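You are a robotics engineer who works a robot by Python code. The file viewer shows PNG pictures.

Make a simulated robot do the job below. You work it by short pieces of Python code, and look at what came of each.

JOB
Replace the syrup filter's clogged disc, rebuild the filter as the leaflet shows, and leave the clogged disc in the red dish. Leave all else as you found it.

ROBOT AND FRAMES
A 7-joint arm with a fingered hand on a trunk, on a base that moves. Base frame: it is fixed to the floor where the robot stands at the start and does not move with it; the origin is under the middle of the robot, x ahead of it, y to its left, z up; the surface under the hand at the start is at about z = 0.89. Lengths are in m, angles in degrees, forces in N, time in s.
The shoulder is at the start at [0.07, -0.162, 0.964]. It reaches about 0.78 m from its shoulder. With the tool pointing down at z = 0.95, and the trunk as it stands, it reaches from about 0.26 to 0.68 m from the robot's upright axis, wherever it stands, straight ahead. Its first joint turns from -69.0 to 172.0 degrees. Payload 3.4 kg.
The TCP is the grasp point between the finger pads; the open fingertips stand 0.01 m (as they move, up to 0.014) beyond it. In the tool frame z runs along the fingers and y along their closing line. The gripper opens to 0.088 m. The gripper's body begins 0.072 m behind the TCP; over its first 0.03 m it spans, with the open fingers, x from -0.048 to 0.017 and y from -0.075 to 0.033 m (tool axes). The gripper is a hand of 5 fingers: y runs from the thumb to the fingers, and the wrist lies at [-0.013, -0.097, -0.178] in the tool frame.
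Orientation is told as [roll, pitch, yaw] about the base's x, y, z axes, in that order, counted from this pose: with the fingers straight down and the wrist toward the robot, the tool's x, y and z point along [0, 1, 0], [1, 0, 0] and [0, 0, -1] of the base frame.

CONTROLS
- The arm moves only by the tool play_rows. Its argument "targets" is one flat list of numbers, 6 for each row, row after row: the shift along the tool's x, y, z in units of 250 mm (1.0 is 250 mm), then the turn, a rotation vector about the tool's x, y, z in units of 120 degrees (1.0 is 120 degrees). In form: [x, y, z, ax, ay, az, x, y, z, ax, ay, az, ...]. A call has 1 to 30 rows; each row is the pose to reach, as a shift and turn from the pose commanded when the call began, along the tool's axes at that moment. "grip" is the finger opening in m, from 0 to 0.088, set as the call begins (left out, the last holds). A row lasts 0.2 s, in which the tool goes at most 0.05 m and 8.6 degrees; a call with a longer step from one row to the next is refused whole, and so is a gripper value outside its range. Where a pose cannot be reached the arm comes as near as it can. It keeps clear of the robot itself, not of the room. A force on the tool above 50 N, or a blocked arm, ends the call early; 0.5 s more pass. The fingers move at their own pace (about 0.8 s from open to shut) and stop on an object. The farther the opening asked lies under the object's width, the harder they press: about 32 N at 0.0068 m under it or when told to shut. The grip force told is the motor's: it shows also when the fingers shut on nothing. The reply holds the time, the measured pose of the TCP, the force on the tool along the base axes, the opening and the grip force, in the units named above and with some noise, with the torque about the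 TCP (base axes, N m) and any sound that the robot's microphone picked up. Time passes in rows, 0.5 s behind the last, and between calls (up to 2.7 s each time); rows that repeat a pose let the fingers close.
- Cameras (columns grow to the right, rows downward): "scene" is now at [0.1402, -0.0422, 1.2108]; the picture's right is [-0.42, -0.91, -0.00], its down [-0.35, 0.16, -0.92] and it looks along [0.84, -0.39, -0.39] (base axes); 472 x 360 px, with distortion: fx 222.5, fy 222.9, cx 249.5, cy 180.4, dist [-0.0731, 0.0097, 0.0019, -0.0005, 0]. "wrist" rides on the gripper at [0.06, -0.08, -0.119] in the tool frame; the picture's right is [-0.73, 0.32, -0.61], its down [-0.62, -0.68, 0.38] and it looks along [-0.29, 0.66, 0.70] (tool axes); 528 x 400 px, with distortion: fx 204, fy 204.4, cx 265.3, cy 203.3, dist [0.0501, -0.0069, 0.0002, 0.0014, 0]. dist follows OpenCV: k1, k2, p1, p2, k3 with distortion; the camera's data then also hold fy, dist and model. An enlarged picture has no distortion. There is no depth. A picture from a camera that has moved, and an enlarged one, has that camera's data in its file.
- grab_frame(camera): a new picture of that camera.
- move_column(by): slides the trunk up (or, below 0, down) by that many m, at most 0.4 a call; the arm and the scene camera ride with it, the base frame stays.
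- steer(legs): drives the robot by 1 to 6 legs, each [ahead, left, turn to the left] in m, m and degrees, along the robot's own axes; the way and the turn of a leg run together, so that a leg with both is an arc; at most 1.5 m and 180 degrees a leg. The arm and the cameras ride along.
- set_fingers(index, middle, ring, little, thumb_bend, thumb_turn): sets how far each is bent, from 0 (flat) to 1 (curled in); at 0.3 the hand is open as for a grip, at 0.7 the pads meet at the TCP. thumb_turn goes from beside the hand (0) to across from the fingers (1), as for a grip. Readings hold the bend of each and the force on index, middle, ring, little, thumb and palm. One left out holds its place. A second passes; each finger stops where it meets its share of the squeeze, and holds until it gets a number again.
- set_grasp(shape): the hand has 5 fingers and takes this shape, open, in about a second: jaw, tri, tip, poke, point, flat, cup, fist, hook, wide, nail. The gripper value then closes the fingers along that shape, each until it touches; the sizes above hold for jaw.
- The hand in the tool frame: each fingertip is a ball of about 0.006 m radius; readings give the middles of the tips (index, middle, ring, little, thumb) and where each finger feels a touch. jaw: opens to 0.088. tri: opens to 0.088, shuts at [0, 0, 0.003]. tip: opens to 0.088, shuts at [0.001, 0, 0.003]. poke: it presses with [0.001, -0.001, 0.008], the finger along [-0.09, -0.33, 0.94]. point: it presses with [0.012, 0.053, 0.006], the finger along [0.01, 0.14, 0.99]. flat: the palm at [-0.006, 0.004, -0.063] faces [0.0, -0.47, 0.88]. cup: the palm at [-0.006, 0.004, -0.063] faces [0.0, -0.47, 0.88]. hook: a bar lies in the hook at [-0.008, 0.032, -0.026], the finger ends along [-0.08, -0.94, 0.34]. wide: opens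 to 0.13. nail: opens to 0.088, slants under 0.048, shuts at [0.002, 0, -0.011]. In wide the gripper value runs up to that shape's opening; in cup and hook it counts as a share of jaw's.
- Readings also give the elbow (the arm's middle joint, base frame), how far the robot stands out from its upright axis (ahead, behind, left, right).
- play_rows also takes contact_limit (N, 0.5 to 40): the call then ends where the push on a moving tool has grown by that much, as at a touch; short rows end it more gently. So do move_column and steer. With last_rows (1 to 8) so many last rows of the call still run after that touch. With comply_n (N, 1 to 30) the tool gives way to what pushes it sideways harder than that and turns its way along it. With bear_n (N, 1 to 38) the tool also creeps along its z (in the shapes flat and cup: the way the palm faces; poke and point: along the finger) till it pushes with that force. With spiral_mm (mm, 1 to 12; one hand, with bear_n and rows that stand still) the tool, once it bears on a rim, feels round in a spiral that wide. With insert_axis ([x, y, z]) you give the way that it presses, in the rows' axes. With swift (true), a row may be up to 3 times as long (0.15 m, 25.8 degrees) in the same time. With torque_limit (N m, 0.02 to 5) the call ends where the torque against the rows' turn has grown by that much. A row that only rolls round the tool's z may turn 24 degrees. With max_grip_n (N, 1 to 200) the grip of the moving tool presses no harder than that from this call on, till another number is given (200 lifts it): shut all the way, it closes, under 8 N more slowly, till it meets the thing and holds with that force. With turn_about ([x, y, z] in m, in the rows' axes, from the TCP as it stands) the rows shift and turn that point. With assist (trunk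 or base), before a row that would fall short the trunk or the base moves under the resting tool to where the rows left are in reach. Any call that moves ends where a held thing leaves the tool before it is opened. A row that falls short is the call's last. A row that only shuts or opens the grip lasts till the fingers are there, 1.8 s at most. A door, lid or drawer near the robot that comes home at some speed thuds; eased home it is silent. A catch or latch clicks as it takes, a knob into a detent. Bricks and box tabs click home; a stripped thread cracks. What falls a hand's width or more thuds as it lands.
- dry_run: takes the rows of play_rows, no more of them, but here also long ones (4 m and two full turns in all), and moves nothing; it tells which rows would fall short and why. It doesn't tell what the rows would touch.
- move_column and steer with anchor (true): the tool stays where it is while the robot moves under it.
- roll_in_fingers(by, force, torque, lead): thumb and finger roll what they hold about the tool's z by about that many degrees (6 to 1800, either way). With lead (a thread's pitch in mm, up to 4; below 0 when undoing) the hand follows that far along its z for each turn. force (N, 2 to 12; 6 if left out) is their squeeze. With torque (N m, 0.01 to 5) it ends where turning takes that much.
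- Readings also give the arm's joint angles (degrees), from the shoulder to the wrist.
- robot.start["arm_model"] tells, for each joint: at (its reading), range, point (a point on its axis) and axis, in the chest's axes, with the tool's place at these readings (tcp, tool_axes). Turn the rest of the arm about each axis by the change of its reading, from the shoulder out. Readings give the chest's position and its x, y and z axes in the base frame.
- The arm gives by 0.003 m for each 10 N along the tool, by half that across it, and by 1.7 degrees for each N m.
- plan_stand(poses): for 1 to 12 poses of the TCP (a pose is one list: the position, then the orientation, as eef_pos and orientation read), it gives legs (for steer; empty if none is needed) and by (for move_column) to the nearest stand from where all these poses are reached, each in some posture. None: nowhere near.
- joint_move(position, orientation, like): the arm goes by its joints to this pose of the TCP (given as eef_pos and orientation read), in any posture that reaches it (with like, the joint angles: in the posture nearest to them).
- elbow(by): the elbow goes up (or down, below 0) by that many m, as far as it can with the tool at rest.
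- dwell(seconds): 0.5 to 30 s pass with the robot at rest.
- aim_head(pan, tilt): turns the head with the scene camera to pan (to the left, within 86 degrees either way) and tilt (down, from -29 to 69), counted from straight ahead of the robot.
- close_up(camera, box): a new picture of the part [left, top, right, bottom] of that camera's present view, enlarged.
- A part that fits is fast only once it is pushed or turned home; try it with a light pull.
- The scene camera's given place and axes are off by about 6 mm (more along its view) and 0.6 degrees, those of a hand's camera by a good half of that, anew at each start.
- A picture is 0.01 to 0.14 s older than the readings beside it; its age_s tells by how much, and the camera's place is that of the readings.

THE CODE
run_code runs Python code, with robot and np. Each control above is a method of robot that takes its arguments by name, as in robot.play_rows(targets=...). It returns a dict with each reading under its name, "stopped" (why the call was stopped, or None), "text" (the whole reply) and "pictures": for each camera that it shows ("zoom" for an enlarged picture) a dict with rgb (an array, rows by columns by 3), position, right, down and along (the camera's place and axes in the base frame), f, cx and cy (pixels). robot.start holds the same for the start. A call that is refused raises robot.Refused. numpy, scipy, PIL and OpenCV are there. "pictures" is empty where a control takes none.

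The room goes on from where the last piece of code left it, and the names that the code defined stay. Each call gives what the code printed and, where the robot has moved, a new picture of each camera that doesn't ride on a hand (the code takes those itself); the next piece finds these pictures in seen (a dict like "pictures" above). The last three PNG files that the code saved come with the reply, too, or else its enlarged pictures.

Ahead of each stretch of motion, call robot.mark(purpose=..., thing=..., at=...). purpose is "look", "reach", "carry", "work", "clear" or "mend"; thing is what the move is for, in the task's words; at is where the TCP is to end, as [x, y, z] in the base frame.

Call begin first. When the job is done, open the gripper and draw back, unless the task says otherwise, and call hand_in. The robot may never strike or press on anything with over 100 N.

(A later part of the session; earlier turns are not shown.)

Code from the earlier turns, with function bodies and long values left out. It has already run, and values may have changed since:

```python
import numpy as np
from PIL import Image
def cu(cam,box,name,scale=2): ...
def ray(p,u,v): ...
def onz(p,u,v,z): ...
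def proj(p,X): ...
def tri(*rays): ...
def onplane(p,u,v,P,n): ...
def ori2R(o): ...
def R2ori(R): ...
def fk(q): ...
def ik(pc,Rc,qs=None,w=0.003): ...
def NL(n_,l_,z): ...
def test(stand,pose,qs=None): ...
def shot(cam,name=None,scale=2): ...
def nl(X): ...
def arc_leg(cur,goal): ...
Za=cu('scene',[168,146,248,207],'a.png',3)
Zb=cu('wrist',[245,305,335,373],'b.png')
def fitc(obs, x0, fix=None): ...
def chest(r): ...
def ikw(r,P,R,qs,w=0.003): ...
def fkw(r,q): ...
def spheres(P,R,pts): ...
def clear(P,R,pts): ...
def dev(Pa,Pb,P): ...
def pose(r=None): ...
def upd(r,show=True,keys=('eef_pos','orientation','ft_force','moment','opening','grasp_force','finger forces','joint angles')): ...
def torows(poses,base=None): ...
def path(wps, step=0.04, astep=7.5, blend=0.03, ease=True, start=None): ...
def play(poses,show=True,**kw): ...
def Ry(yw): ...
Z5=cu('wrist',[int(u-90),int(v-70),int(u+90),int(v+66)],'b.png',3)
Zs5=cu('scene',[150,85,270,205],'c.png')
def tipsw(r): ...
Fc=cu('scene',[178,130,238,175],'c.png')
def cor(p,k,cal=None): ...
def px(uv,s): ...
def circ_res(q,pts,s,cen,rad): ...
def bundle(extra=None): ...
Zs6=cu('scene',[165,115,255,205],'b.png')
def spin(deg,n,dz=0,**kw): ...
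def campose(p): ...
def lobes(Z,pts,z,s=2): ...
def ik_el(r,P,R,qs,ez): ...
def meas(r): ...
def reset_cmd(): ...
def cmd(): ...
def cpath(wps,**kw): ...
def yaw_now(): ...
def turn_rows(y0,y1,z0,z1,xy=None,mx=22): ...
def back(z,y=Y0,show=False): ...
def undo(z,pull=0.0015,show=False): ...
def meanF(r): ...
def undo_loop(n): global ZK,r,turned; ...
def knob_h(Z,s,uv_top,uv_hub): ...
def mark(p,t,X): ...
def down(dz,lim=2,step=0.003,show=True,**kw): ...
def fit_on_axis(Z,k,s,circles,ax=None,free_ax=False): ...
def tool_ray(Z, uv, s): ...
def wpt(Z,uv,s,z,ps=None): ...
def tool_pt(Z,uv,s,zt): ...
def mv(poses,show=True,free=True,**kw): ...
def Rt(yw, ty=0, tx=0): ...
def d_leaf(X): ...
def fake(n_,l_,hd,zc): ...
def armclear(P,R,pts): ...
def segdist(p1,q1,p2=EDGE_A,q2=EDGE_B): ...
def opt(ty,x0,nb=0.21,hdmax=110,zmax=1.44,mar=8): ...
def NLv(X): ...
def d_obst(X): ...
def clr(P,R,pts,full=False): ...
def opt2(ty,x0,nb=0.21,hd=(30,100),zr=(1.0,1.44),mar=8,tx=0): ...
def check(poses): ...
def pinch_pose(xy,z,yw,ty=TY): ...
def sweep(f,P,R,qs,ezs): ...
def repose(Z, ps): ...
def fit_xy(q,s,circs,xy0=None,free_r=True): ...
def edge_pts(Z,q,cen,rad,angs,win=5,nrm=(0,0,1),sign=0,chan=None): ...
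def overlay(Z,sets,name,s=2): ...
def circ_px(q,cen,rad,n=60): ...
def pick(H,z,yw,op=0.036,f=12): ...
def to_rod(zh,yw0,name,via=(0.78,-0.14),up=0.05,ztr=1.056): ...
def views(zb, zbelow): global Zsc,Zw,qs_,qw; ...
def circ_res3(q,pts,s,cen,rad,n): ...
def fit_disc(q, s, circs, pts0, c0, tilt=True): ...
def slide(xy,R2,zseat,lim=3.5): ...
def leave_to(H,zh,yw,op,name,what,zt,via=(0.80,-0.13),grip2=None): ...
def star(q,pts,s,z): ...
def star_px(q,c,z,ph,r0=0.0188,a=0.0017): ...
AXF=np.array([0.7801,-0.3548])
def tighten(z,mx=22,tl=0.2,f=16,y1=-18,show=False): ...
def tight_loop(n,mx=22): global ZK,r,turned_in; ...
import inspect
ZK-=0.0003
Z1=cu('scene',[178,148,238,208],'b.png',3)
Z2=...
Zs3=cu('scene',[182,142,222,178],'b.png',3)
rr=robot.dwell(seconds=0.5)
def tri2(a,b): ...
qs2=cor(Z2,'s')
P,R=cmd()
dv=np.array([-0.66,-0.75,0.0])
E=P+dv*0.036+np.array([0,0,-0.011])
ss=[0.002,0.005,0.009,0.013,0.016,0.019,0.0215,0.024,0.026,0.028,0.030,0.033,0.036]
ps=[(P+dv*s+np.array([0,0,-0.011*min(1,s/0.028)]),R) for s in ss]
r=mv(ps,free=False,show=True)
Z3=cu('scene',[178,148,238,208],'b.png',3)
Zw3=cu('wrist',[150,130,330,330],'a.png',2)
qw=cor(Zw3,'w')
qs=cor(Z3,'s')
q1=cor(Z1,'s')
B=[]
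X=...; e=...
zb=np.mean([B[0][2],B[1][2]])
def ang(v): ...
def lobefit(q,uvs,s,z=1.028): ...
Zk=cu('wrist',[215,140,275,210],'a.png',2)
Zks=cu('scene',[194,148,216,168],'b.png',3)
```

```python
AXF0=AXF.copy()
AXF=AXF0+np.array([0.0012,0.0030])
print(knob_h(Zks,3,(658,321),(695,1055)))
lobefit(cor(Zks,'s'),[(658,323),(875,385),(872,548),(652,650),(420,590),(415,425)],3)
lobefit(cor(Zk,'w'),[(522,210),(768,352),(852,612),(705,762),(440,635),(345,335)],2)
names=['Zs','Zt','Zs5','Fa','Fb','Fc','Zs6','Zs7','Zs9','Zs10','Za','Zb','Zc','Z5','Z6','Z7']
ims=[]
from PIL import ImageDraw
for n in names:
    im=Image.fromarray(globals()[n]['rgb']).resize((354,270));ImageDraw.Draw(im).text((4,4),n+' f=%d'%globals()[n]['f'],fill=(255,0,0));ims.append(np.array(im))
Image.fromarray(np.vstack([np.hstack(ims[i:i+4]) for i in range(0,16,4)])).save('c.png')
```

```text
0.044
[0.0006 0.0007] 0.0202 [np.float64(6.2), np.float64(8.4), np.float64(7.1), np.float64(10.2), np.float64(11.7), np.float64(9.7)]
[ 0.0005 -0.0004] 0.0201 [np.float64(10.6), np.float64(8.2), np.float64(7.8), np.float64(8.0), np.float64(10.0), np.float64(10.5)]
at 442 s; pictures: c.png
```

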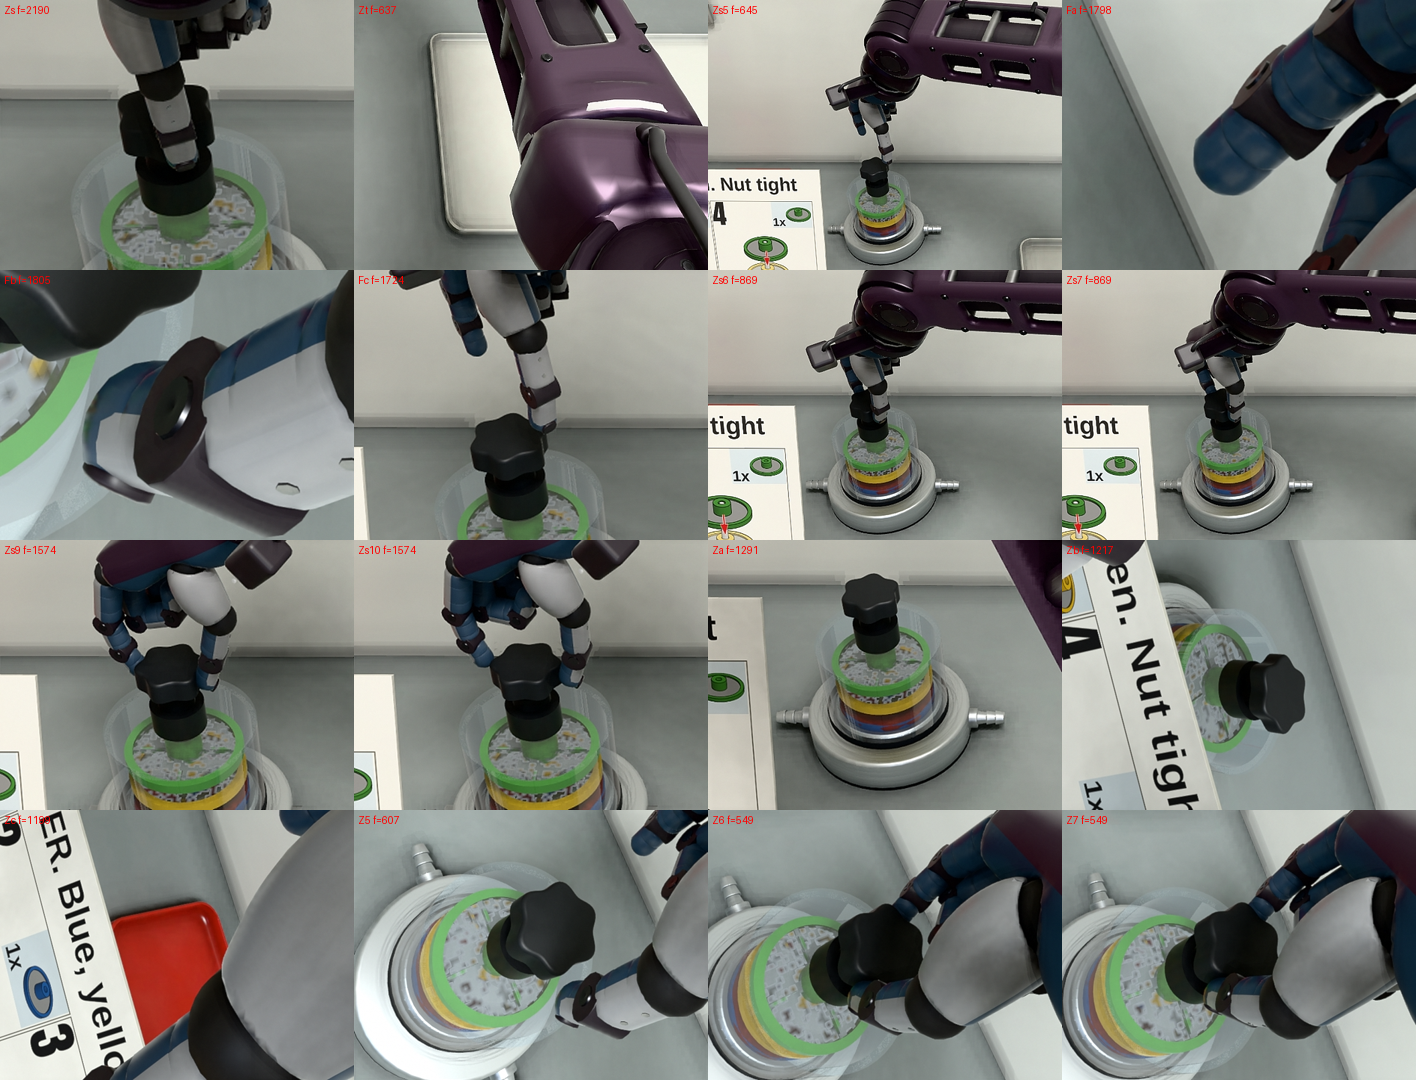

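```python
def up(p,s): 
    im=Image.fromarray(p['rgb']);return im.resize((int(im.width*s),int(im.height*s)),Image.LANCZOS)
def gam(im,g=0.55): return Image.fromarray((255*(np.array(im)/255.)**g).astype(np.uint8))
print(Fc['rgb'].shape,Fc['position'],Zks['position'],Zks['f'],Fc['f'])
gam(up(Fc,6).crop((600,1000,1800,2100))).save('a.png')
Zk2=robot.close_up(camera='scene',box=[190,150,218,176])['pictures']['zoom'];print(Zk2['f'])
gam(up(Zk2,3)).save('b.png')
```

```text
(357, 472, 3) [ 0.2278 -0.2757  1.4462] [ 0.2258 -0.2738  1.4427] 2941.5 1724.9
2941.5
at 444 s; pictures: a.png, b.png
```

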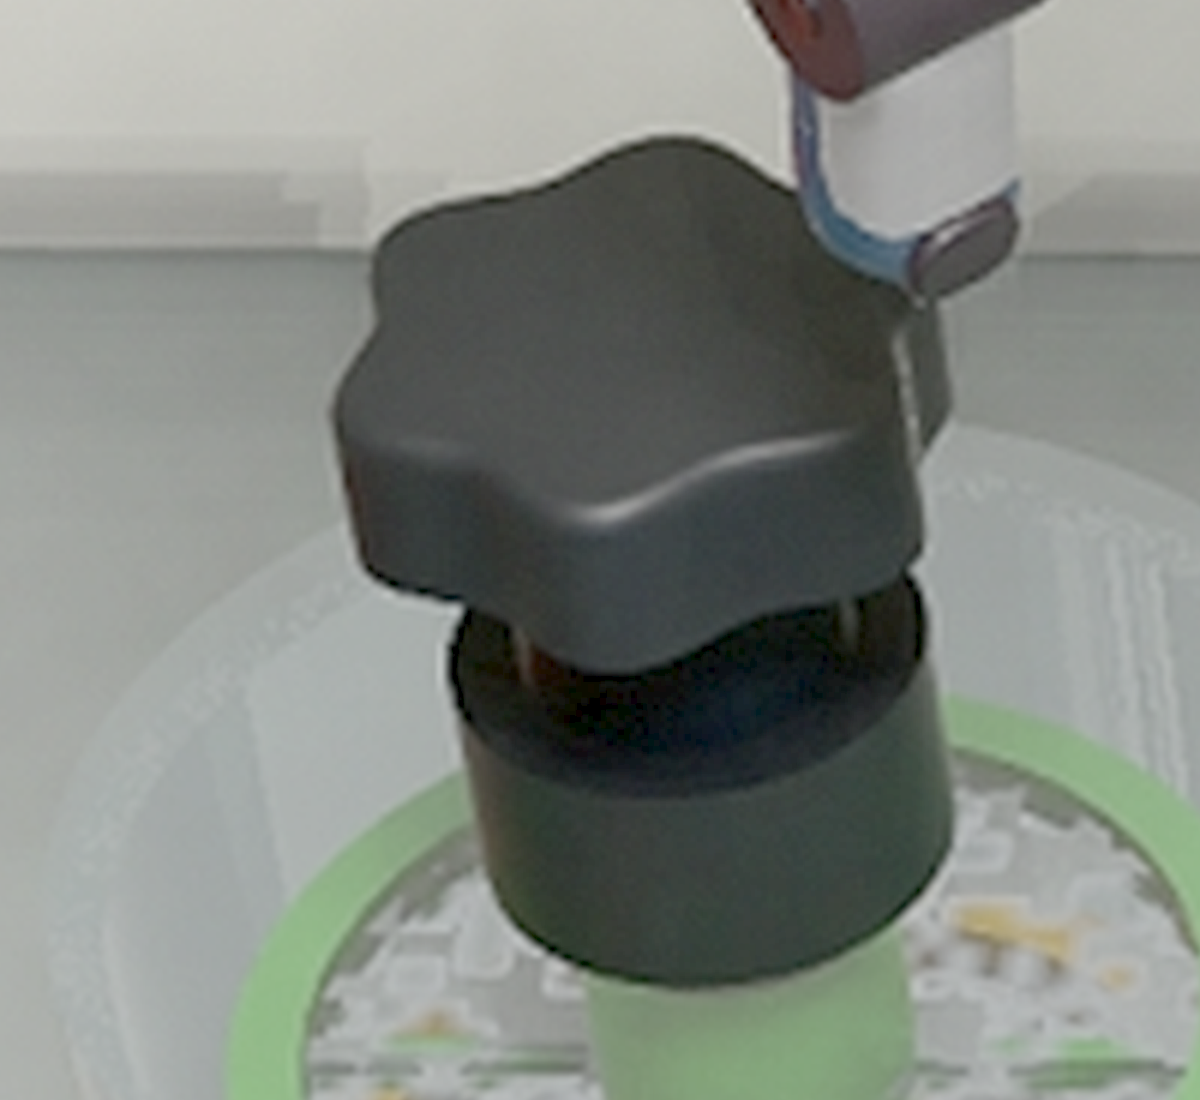

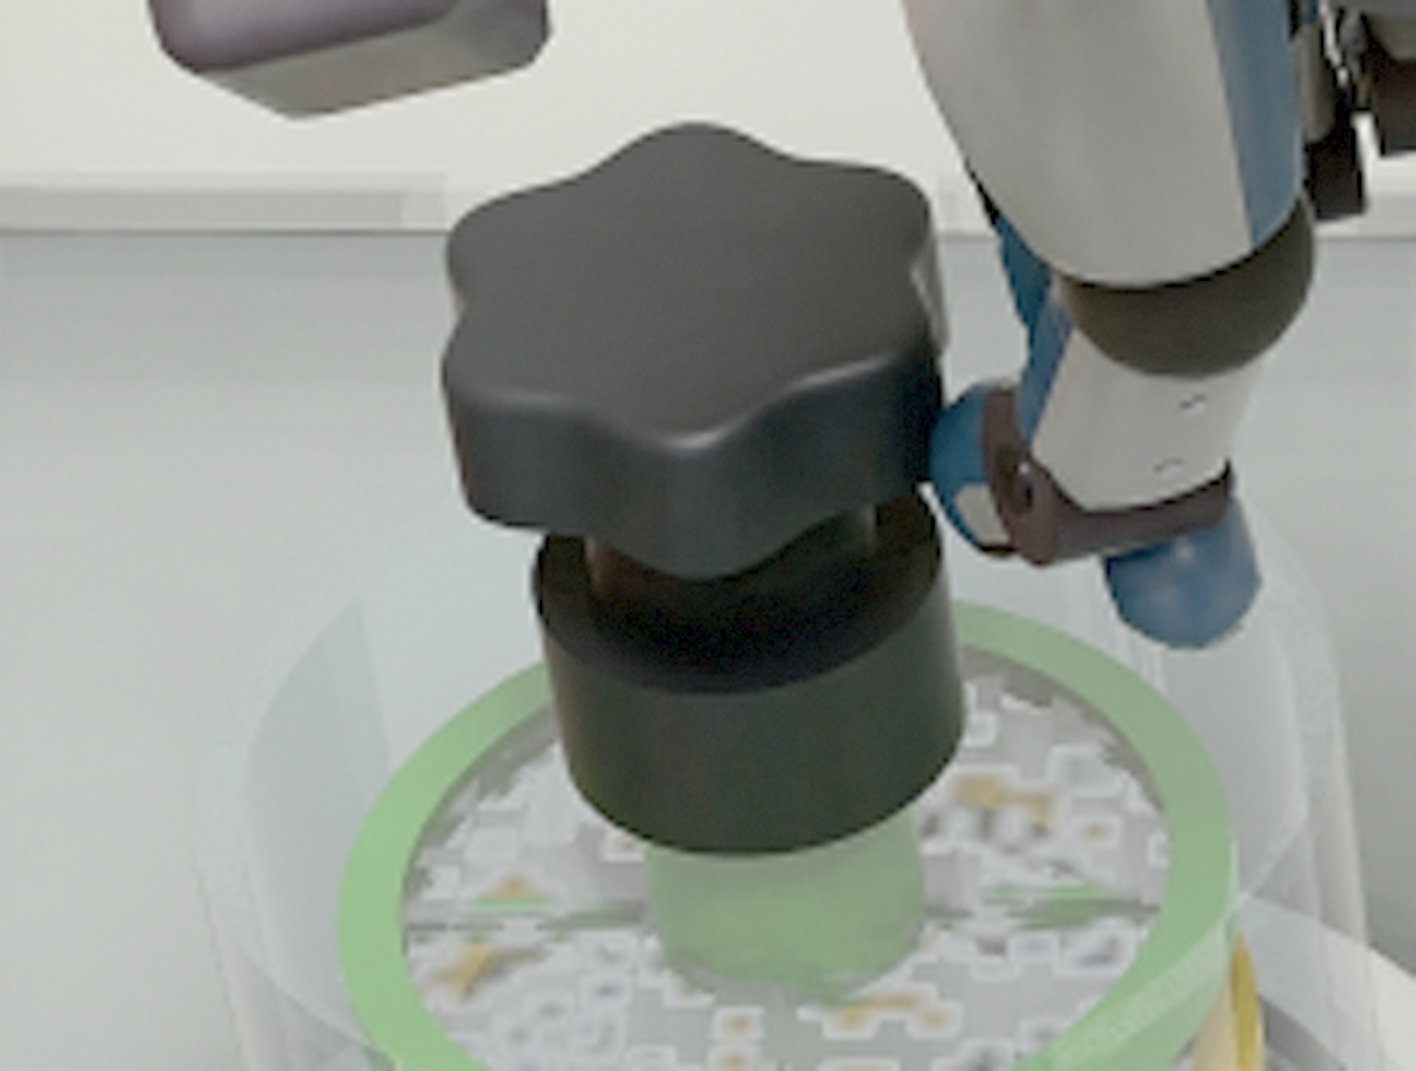

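```python
import cv2
def prj(q,X):
    D=X-np.array(q['position']);z=D@np.array(q['along'])
    return np.stack([q['cx']+q['f']*(D@np.array(q['right']))/z,q['cy']+q['f']*(D@np.array(q['down']))/z],-1)
def warp(p,k,ax,zc=1.005,hw=0.026,hh=0.038,res=0.00007):
    q=cor(p,k);o=np.array(q['position']);C=np.r_[ax,zc];d=C-o;d/=np.linalg.norm(d)
    e1=np.cross(d,[0,0,1.]);e1/=np.linalg.norm(e1);e2=np.cross(d,e1)
    u=np.arange(-hw,hw,res);v=np.arange(-hh,hh,res);U,V=np.meshgrid(u,v)
    X=C+U[...,None]*e1+V[...,None]*e2;m=prj(q,X).astype(np.float32)
    print('elev',np.degrees(np.arcsin(-d[2])),'dist',np.linalg.norm(C-o))
    return cv2.remap(p['rgb'],m[...,0],m[...,1],cv2.INTER_CUBIC)
A_=warp(Fc,'s',AXF0);B_=warp(Zk2,'s',AXF)
gam(Image.fromarray(np.hstack([A_,B_])),0.45).save('c.png')
def prof(I,x0,x1): return I[:,x0:x1].astype(float).mean((1,2))
from scipy.ndimage import gaussian_filter1d
from scipy.signal import find_peaks
for I in (A_,B_):
    for x0 in (340,360,380,400):
        g=np.abs(np.gradient(gaussian_filter1d(np.log(prof(I,x0,x0+20)+8),3)));pk,_=find_peaks(g,height=0.008);print(x0,pk)
```

```text
elev 38.84151374695102 dist 0.7068588521693906
elev 38.467582681780726 dist 0.7070259469769283
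340 [ 105  115  418  436  580  593  635  668  692  712  884  896 1049]
360 [  98  108  412  428  574  586  601  615  633  674  695  712  884  897 1053]
380 [  94  104  404  419  567  608  620  670  694  712  725  883  895 1056]
400 [  76   91  102  397  413  560  571  586  603  615  638  667  700  710  723  882  893 1048 1059]
340 [105 115 440 456 600 610 634 648 696 707 717 734 907 916]
360 [102 111 436 452 597 611 627 667 681 707 718 733 905 918]
380 [ 100  114  428  445  550  591  605  627  640  647  683  704  733  906  916 1059 1069]
400 [ 102  117  434  582  595  609  623  633  649  683  703  715  730  902  914 1057 1071 1081]
at 444 s; pictures: c.png
```

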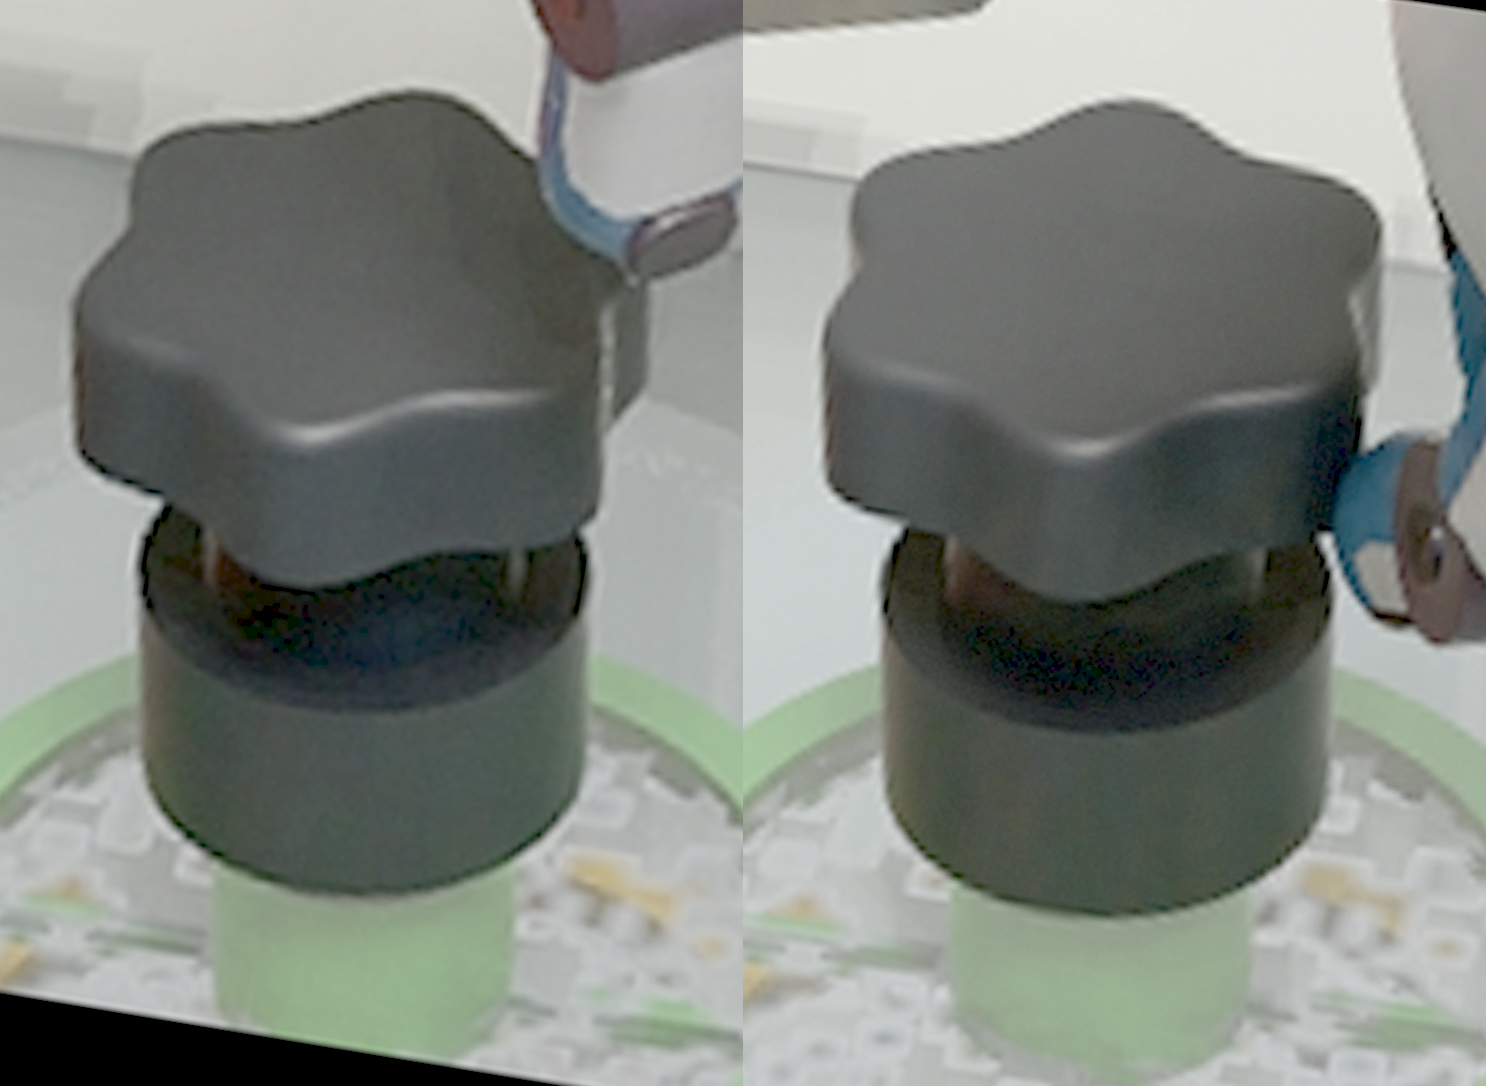

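```python
Zk3=robot.close_up(camera='wrist',box=[205,145,280,220])['pictures']['zoom'];print(Zk3['f'])
for p_,ax in ((Z5,AXF0),(Zb,AXF0),(Zk3,AXF),(Fc,AXF0)):
    print(round(ang(np.r_[ax]-np.array(p_['position'])[:2]),1))
I=[warp(Z5,'w',AXF0,hw=0.028,res=0.0001),warp(Zb,'w',AXF0,hw=0.028,res=0.0001),warp(Zk3,'w',AXF,hw=0.028,res=0.0001)]
gam(Image.fromarray(np.hstack(I)),0.45).save('c.png')
```

```text
1091.7
-0.3
-28.4
6.8
14.8
elev 61.5183112727518 dist 0.20324247723351227
elev 45.727097236302235 dist 0.6338361924590505
elev 49.205950940110974 dist 0.16940983895338707
at 446 s; pictures: c.png
```

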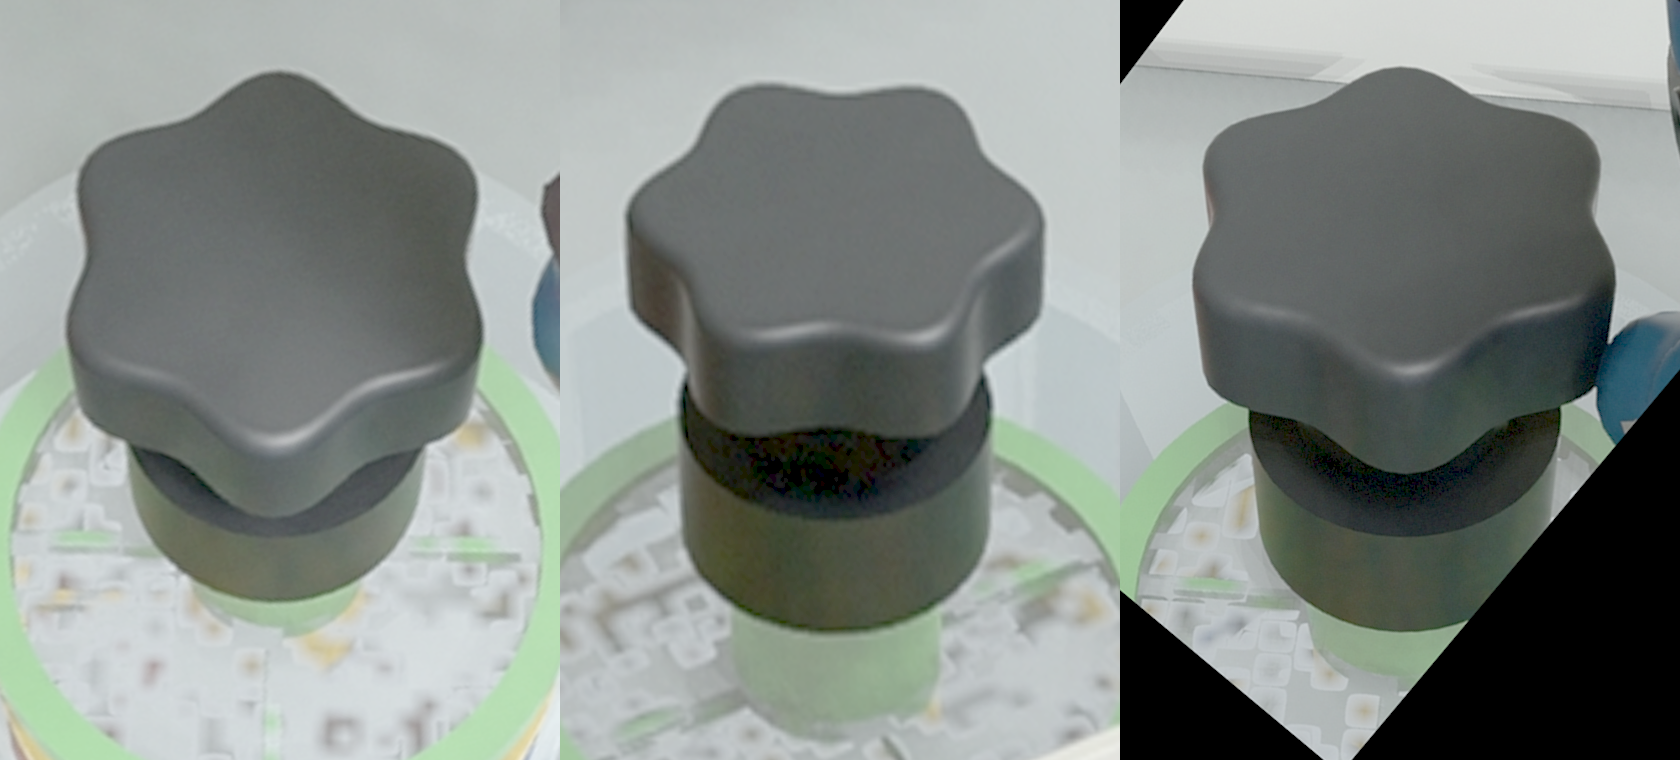

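```python
Z4n=robot.close_up(camera='scene',box=[184,150,230,204])['pictures']['zoom'];print(Z4n['f'])
print(Za['position'],Z4n['position'],Zs6['position'],Zs5['position'])
A_=warp(Za,'s',AXF0,zc=0.95,hw=0.07,hh=0.10,res=0.00016);B_=warp(Z4n,'s',AXF,zc=0.95,hw=0.07,hh=0.10,res=0.00016)
gam(Image.fromarray(np.hstack([A_,B_])),0.6).save('c.png')
```

```text
1465.5
[ 0.227  -0.2738  1.4442] [ 0.2258 -0.2738  1.4427] [ 0.2276 -0.2758  1.4462] [ 0.2278 -0.2757  1.4462]
elev 41.97842972088434 dist 0.7420493668488739
elev 41.792480969170995 dist 0.7424897203872921
at 448 s; pictures: c.png
```

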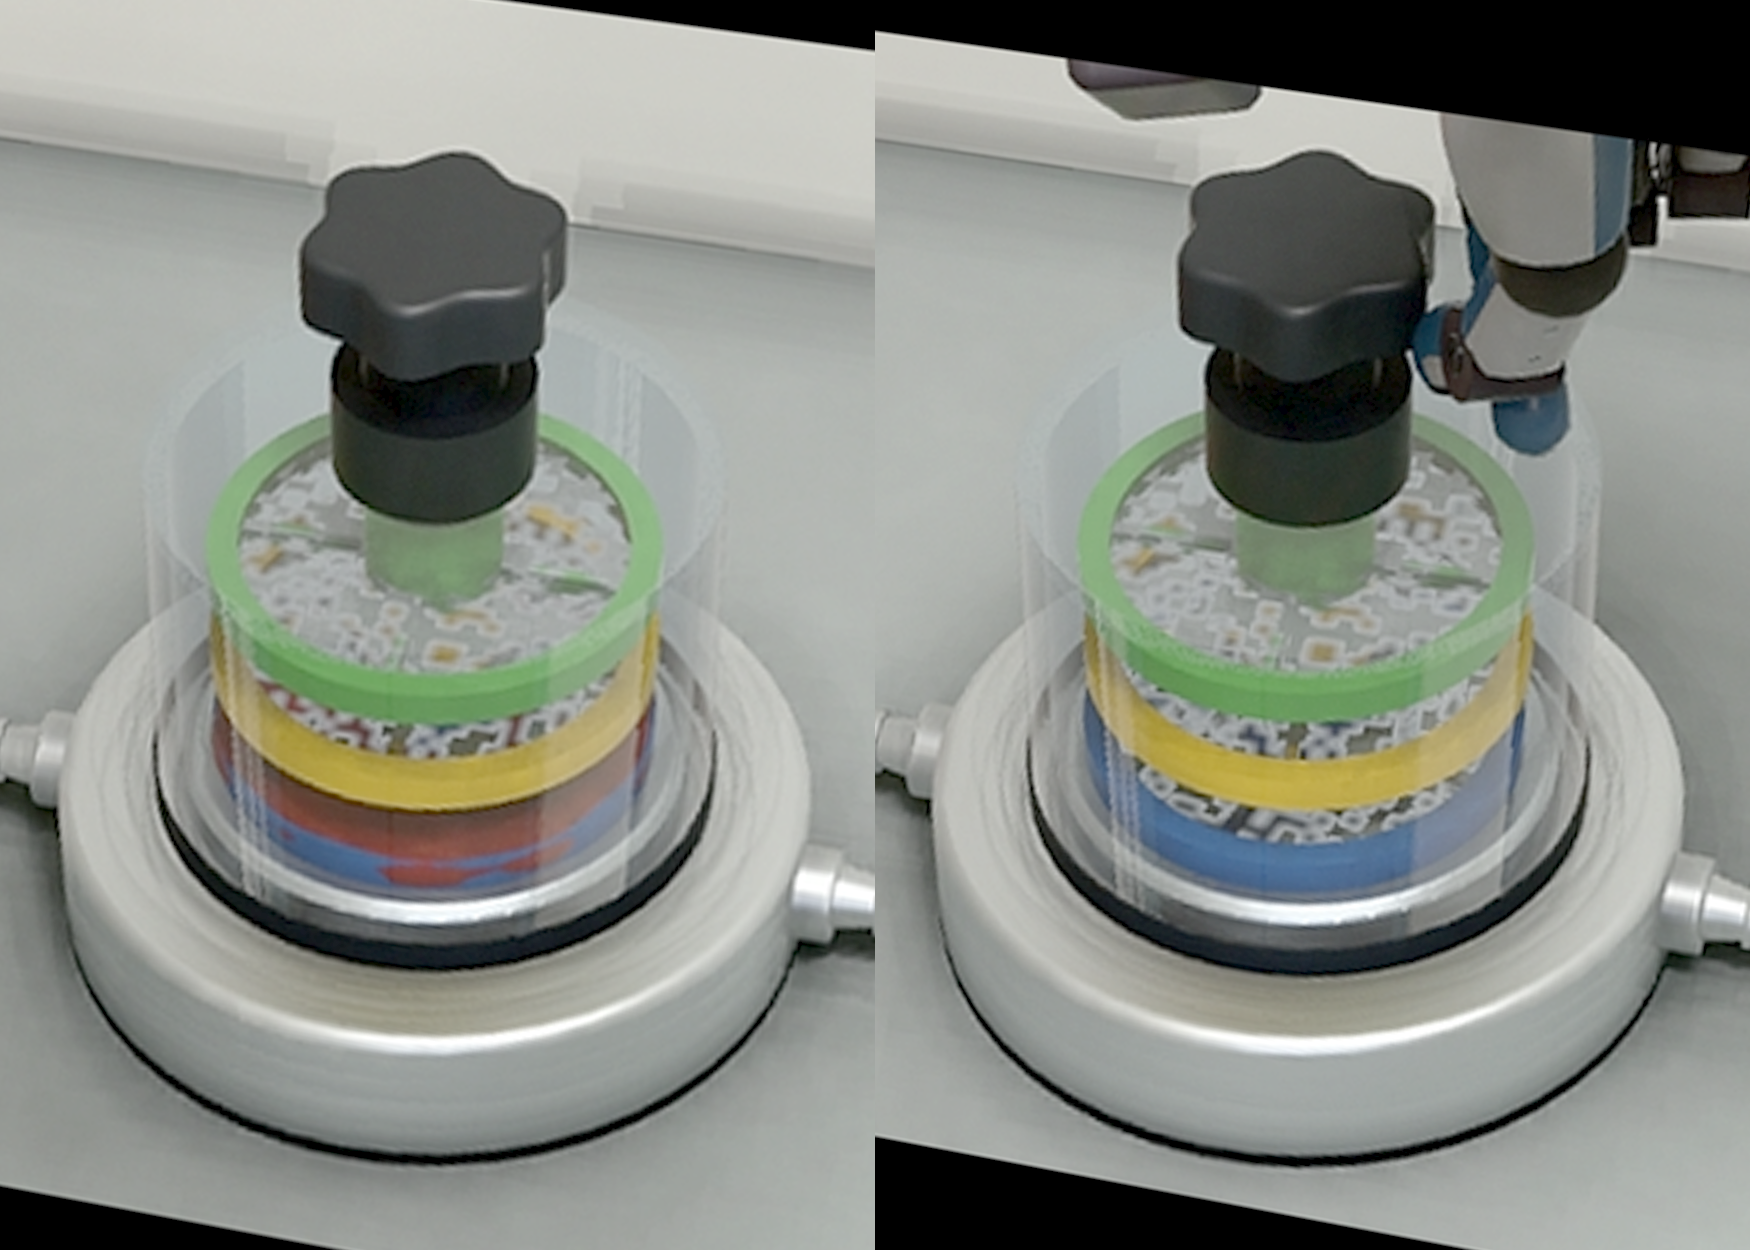

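```python
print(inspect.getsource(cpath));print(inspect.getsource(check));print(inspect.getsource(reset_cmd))
P,R=cmd();print(P,yaw_now())
AXF=AXF0+np.array([0.0015,0.0028])
way=[(P,R),(P+np.array([-0.003,-0.003,0.016]),Ry(26)),(np.r_[P[:2]+np.array([0.002,0.002]),1.050],Ry(33)),(np.r_[AXF,1.052],Ry(44))]
ps=cpath(way,0.012,0.01)
for p_,R_ in ps: print(np.round(p_,4),np.round(R2ori(R_),1))
print(check(ps))
```

```text
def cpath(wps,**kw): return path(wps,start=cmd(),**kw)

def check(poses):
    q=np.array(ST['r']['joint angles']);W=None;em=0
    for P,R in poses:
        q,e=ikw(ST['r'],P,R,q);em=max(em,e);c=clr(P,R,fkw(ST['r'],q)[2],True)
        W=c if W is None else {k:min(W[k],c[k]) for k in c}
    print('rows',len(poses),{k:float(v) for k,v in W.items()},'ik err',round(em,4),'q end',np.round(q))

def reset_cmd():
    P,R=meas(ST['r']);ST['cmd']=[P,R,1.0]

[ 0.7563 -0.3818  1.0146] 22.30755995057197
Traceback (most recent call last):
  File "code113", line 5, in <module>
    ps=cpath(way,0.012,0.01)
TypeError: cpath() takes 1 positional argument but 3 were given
at 448 s; pictures: none, as the robot has not moved
```

```python
ps=cpath(way[1:],step=0.016,blend=0.01)
for p_,R_ in ps: print(np.round(p_,4),np.round(R2ori(R_),1))
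check(ps)
```

```text
[ 0.7551 -0.3831  1.0214] [0.  0.  0.9]
[ 0.7548 -0.3833  1.0346] [0.  0.  4.6]
[ 0.7584 -0.3796  1.0463] [0.  0.  9.1]
[ 0.7655 -0.3712  1.0506] [ 0.   0.  13.4]
[ 0.7742 -0.3608  1.0514] [ 0.   0.  17.5]
[ 0.7794 -0.3546  1.0518] [ 0.  0. 20.]
[ 0.7816 -0.352   1.052 ] [ 0.  0. 21.]
rows 7 {'up': 0.262, 'fore': 0.08, 'hand': 0.023, 'filt': 0.031, 'wall': 0.112, 'table': 0.254} ik err 0.0 q end [ 91.  61. -91.  81.  75. -56.  26.]
at 448 s; pictures: none, as the robot has not moved
```

```python
mark('mend','nut',np.r_[AXF,1.0252])
r=mv(ps,show=True,max_grip_n=5)
if not r['stopped']:
    r=robot.set_grasp(shape='tri');upd(r,False);print(r['fingertips'],r['opening'],r['ft_force'])
    P,R=cmd();T=np.r_[AXF,1.0252]+0.001*Ry(44)[:,0]
    ps=[(P+t*(T-P),Ry(44)) for t in (0.25,0.65,0.92,1.0)]
    r=mv(ps,grip=0.056,show=True);print(r['fingertips'])
    Zw4=cu('wrist',[190,160,330,310],'a.png',2)
    Zs4=cu('scene',[186,142,226,178],'b.png',3)
```

```text
t 449.9 stopped: None NL [ 0.8587 -0.0192  1.0513]
  eef_pos [0.7829, -0.3532, 1.0513] | orientation [-0.3, 0.2, 20.8] | ft_force [0.3, -0.5, -0.7] | moment [0.0, 0.03, 0.0] | opening 0.0 | grasp_force 0.8 | finger forces [0.0, 0.0, 0.0, 0.0, 0.0, 0.0] | joint angles [108.2, 58.4, -118.0, 81.1, 84.0, -45.9, 28.7]
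  >> joints allow a turn about the tool's z of: [90.0, -60.0]
[[0.0068, 0.0453, 0.0037], [-0.0075, 0.0468, 0.0029], [-0.0209, -0.0056, -0.0461], [-0.0309, -0.0073, -0.0517], [0.0, -0.0468, 0.0015]] 0.0815 [0.4, -0.1, 0.1]
t 453.3 stopped: None NL [ 0.8558 -0.0193  1.0239]
  eef_pos [0.7802, -0.3521, 1.0239] | orientation [-0.3, 0.2, 20.7] | ft_force [-1.0, -0.1, 0.2] | moment [-0.03, -0.01, 0.01] | opening 0.0559 | grasp_force 0.2 | finger forces [0.1, 0.0, 0.0, 0.0, 0.0, 0.0] | joint angles [104.7, 58.2, -118.3, 81.3, 81.2, -42.6, 31.1]
  >> joints allow a turn about the tool's z of: [90.0, -60.0]
[[0.0073, 0.0341, 0.0027], [-0.0085, 0.0337, 0.0029], [-0.0209, -0.0056, -0.0461], [-0.0309, -0.0073, -0.0517], [0.0003, -0.0358, 0.0021]]
at 453 s; pictures: scene, a.png, b.png
```

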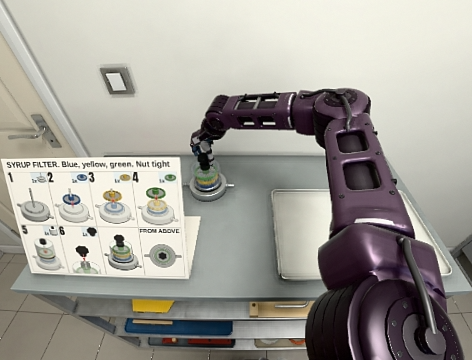

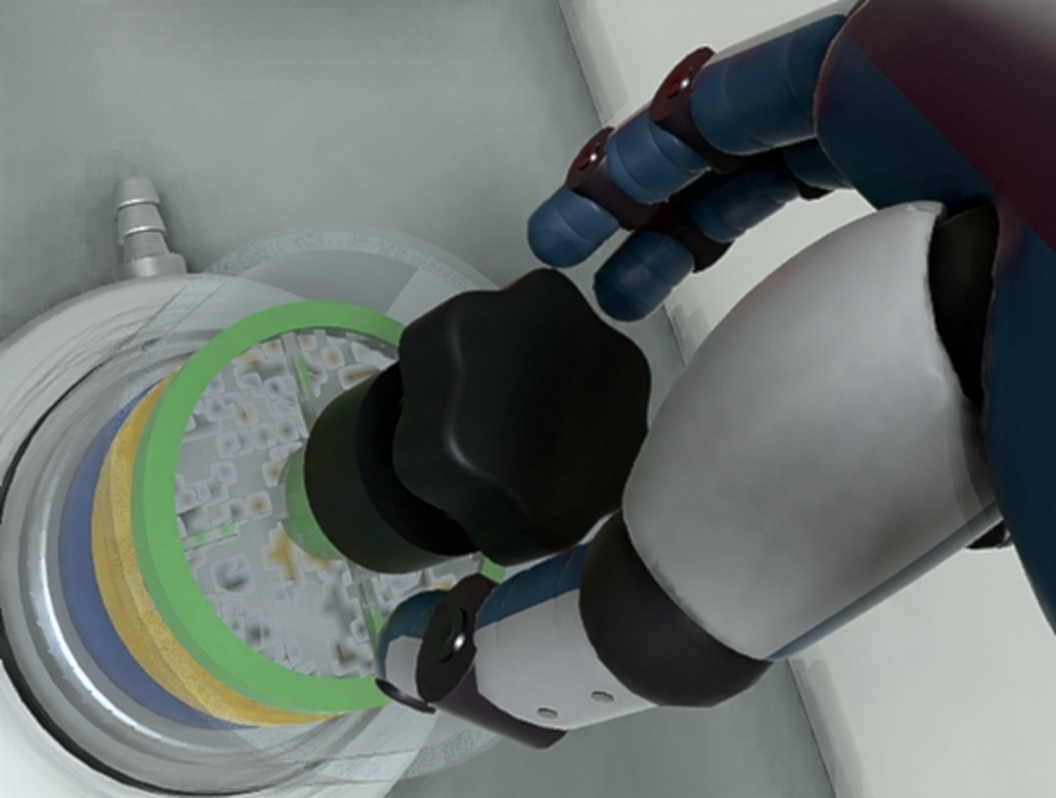

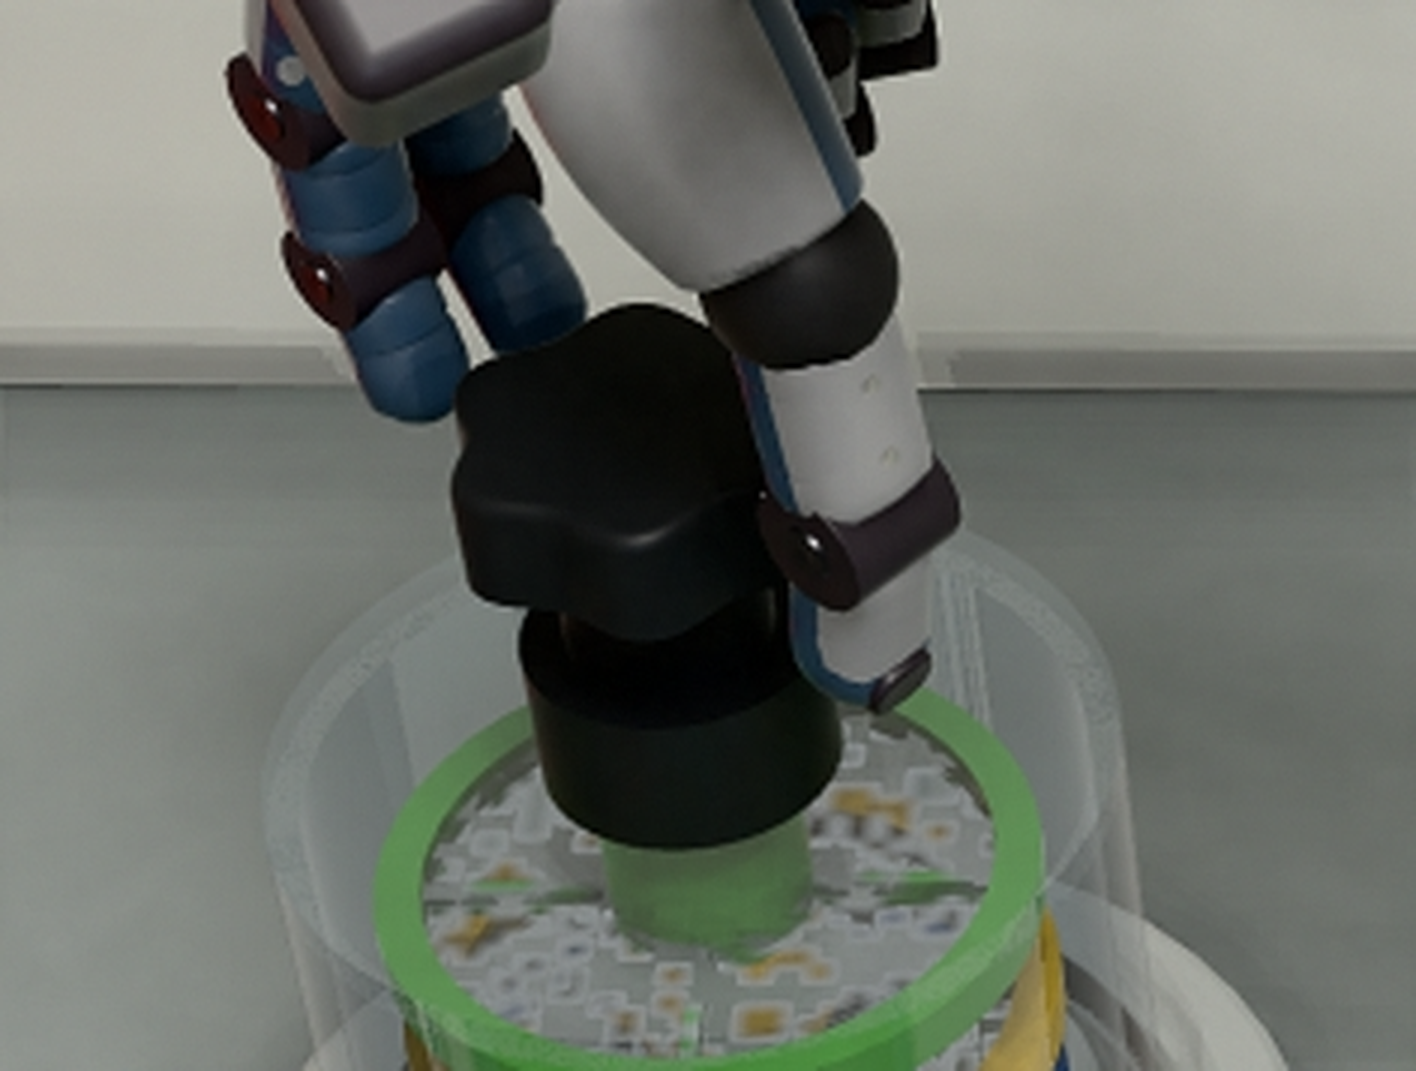

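```python
lobefit(cor(Zw4,'w'),[(545,268),(645,370),(612,510),(463,465),(455,305)],2)
mark('work','nut',np.r_[AXF,1.025])
def raw(rows,**kw):
    global r
    r=robot.play_rows(targets=[float(x) for x in np.ravel(rows)],**kw);upd(r,False)
    F=meanF(r);Rm=meas(r)[1]
    print(r['time'],r['eef_pos'],round(r['orientation'][2]+23,1),'Ftool',np.round(Rm.T@F,1),'M',r['moment'],r['finger forces'],r['stopped'],[l for l in r['text'].split('\n') if 'sound' in l or 'heard' in l])
    print('   ',[r['fingertips'][i] for i in (0,1,4)],r.get('touch'))
    return Rm.T@F
Ft=raw([[0,0,0,0,0,0]]*3,grip=0.0,max_grip_n=22)
```

```text
[0.0026 0.0021] 0.019 [np.float64(11.8), np.float64(0.3), np.float64(-17.2), np.float64(21.0), np.float64(10.7)]
455.4 [0.7806, -0.3519, 1.0241] 43.7 Ftool [-0.2  0.4 -0.2] M [0.03, -0.02, -0.02] [11.0, 9.7, 0.0, 0.0, 21.0, 0.1] None []
    [[0.008, 0.0212, 0.0034], [-0.0089, 0.0203, 0.0033], [0.0001, -0.0216, 0.0013]] [[0.0069, 0.0178, 0.0043], [-0.0069, 0.0163, 0.0024], None, None, [-0.0003, -0.0174, 0.0029]]
at 455 s; pictures: scene
```

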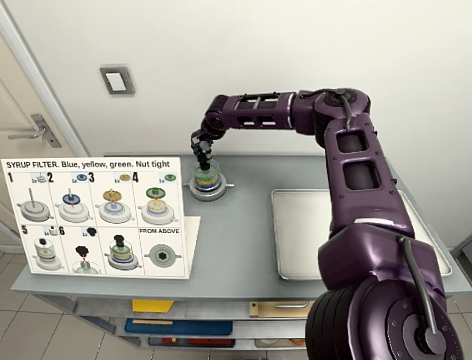

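```python
def snug(deg,Ft,piv=0.009,k=0.00025,n=3,tl=0.35):
    sh=np.array([-piv*np.radians(deg)+k*Ft[0],k*Ft[1],0])/0.25
    rows=[np.r_[sh*t,0,0,deg*t/120] for t in list(np.arange(1,n+1)/n)]
    return raw(rows,torque_limit=tl)
Ft=snug(7,Ft)
if not r['stopped'] and np.linalg.norm(Ft[:2])<4 and r['moment'][2]<0.33:
    Ft=snug(5,Ft,tl=0.25)
Zw5=cu('wrist',[190,160,330,310],'a.png',2)
Z5n=cu('scene',[178,148,238,208],'b.png',3)
```

```text
456.3 [0.7807, -0.352, 1.0243] 37.1 Ftool [ 2.6 -0.8 -0. ] M [0.02, 0.0, 0.08] [11.7, 8.8, 0.0, 0.1, 21.3, 0.0] None []
    [[0.0088, 0.0195, 0.0045], [-0.0089, 0.0203, 0.0033], [-0.0023, -0.022, 0.0018]] [[0.0073, 0.0172, 0.0039], [-0.0072, 0.0166, 0.0034], None, None, [-0.0016, -0.0179, 0.0036]]
457.3 [0.7815, -0.3527, 1.0247] 32.5 Ftool [ 3.7 -0.8 -0.6] M [0.02, -0.03, 0.27] [13.4, 9.3, 0.1, 0.0, 22.4, 0.0] None []
    [[0.009, 0.0194, 0.0026], [-0.0089, 0.0203, 0.0033], [-0.0032, -0.0217, 0.0018]] [[0.0077, 0.0177, 0.0041], [-0.0067, 0.0168, 0.0021], None, None, [-0.0035, -0.0181, 0.0022]]
at 457 s; pictures: scene, a.png, b.png
```

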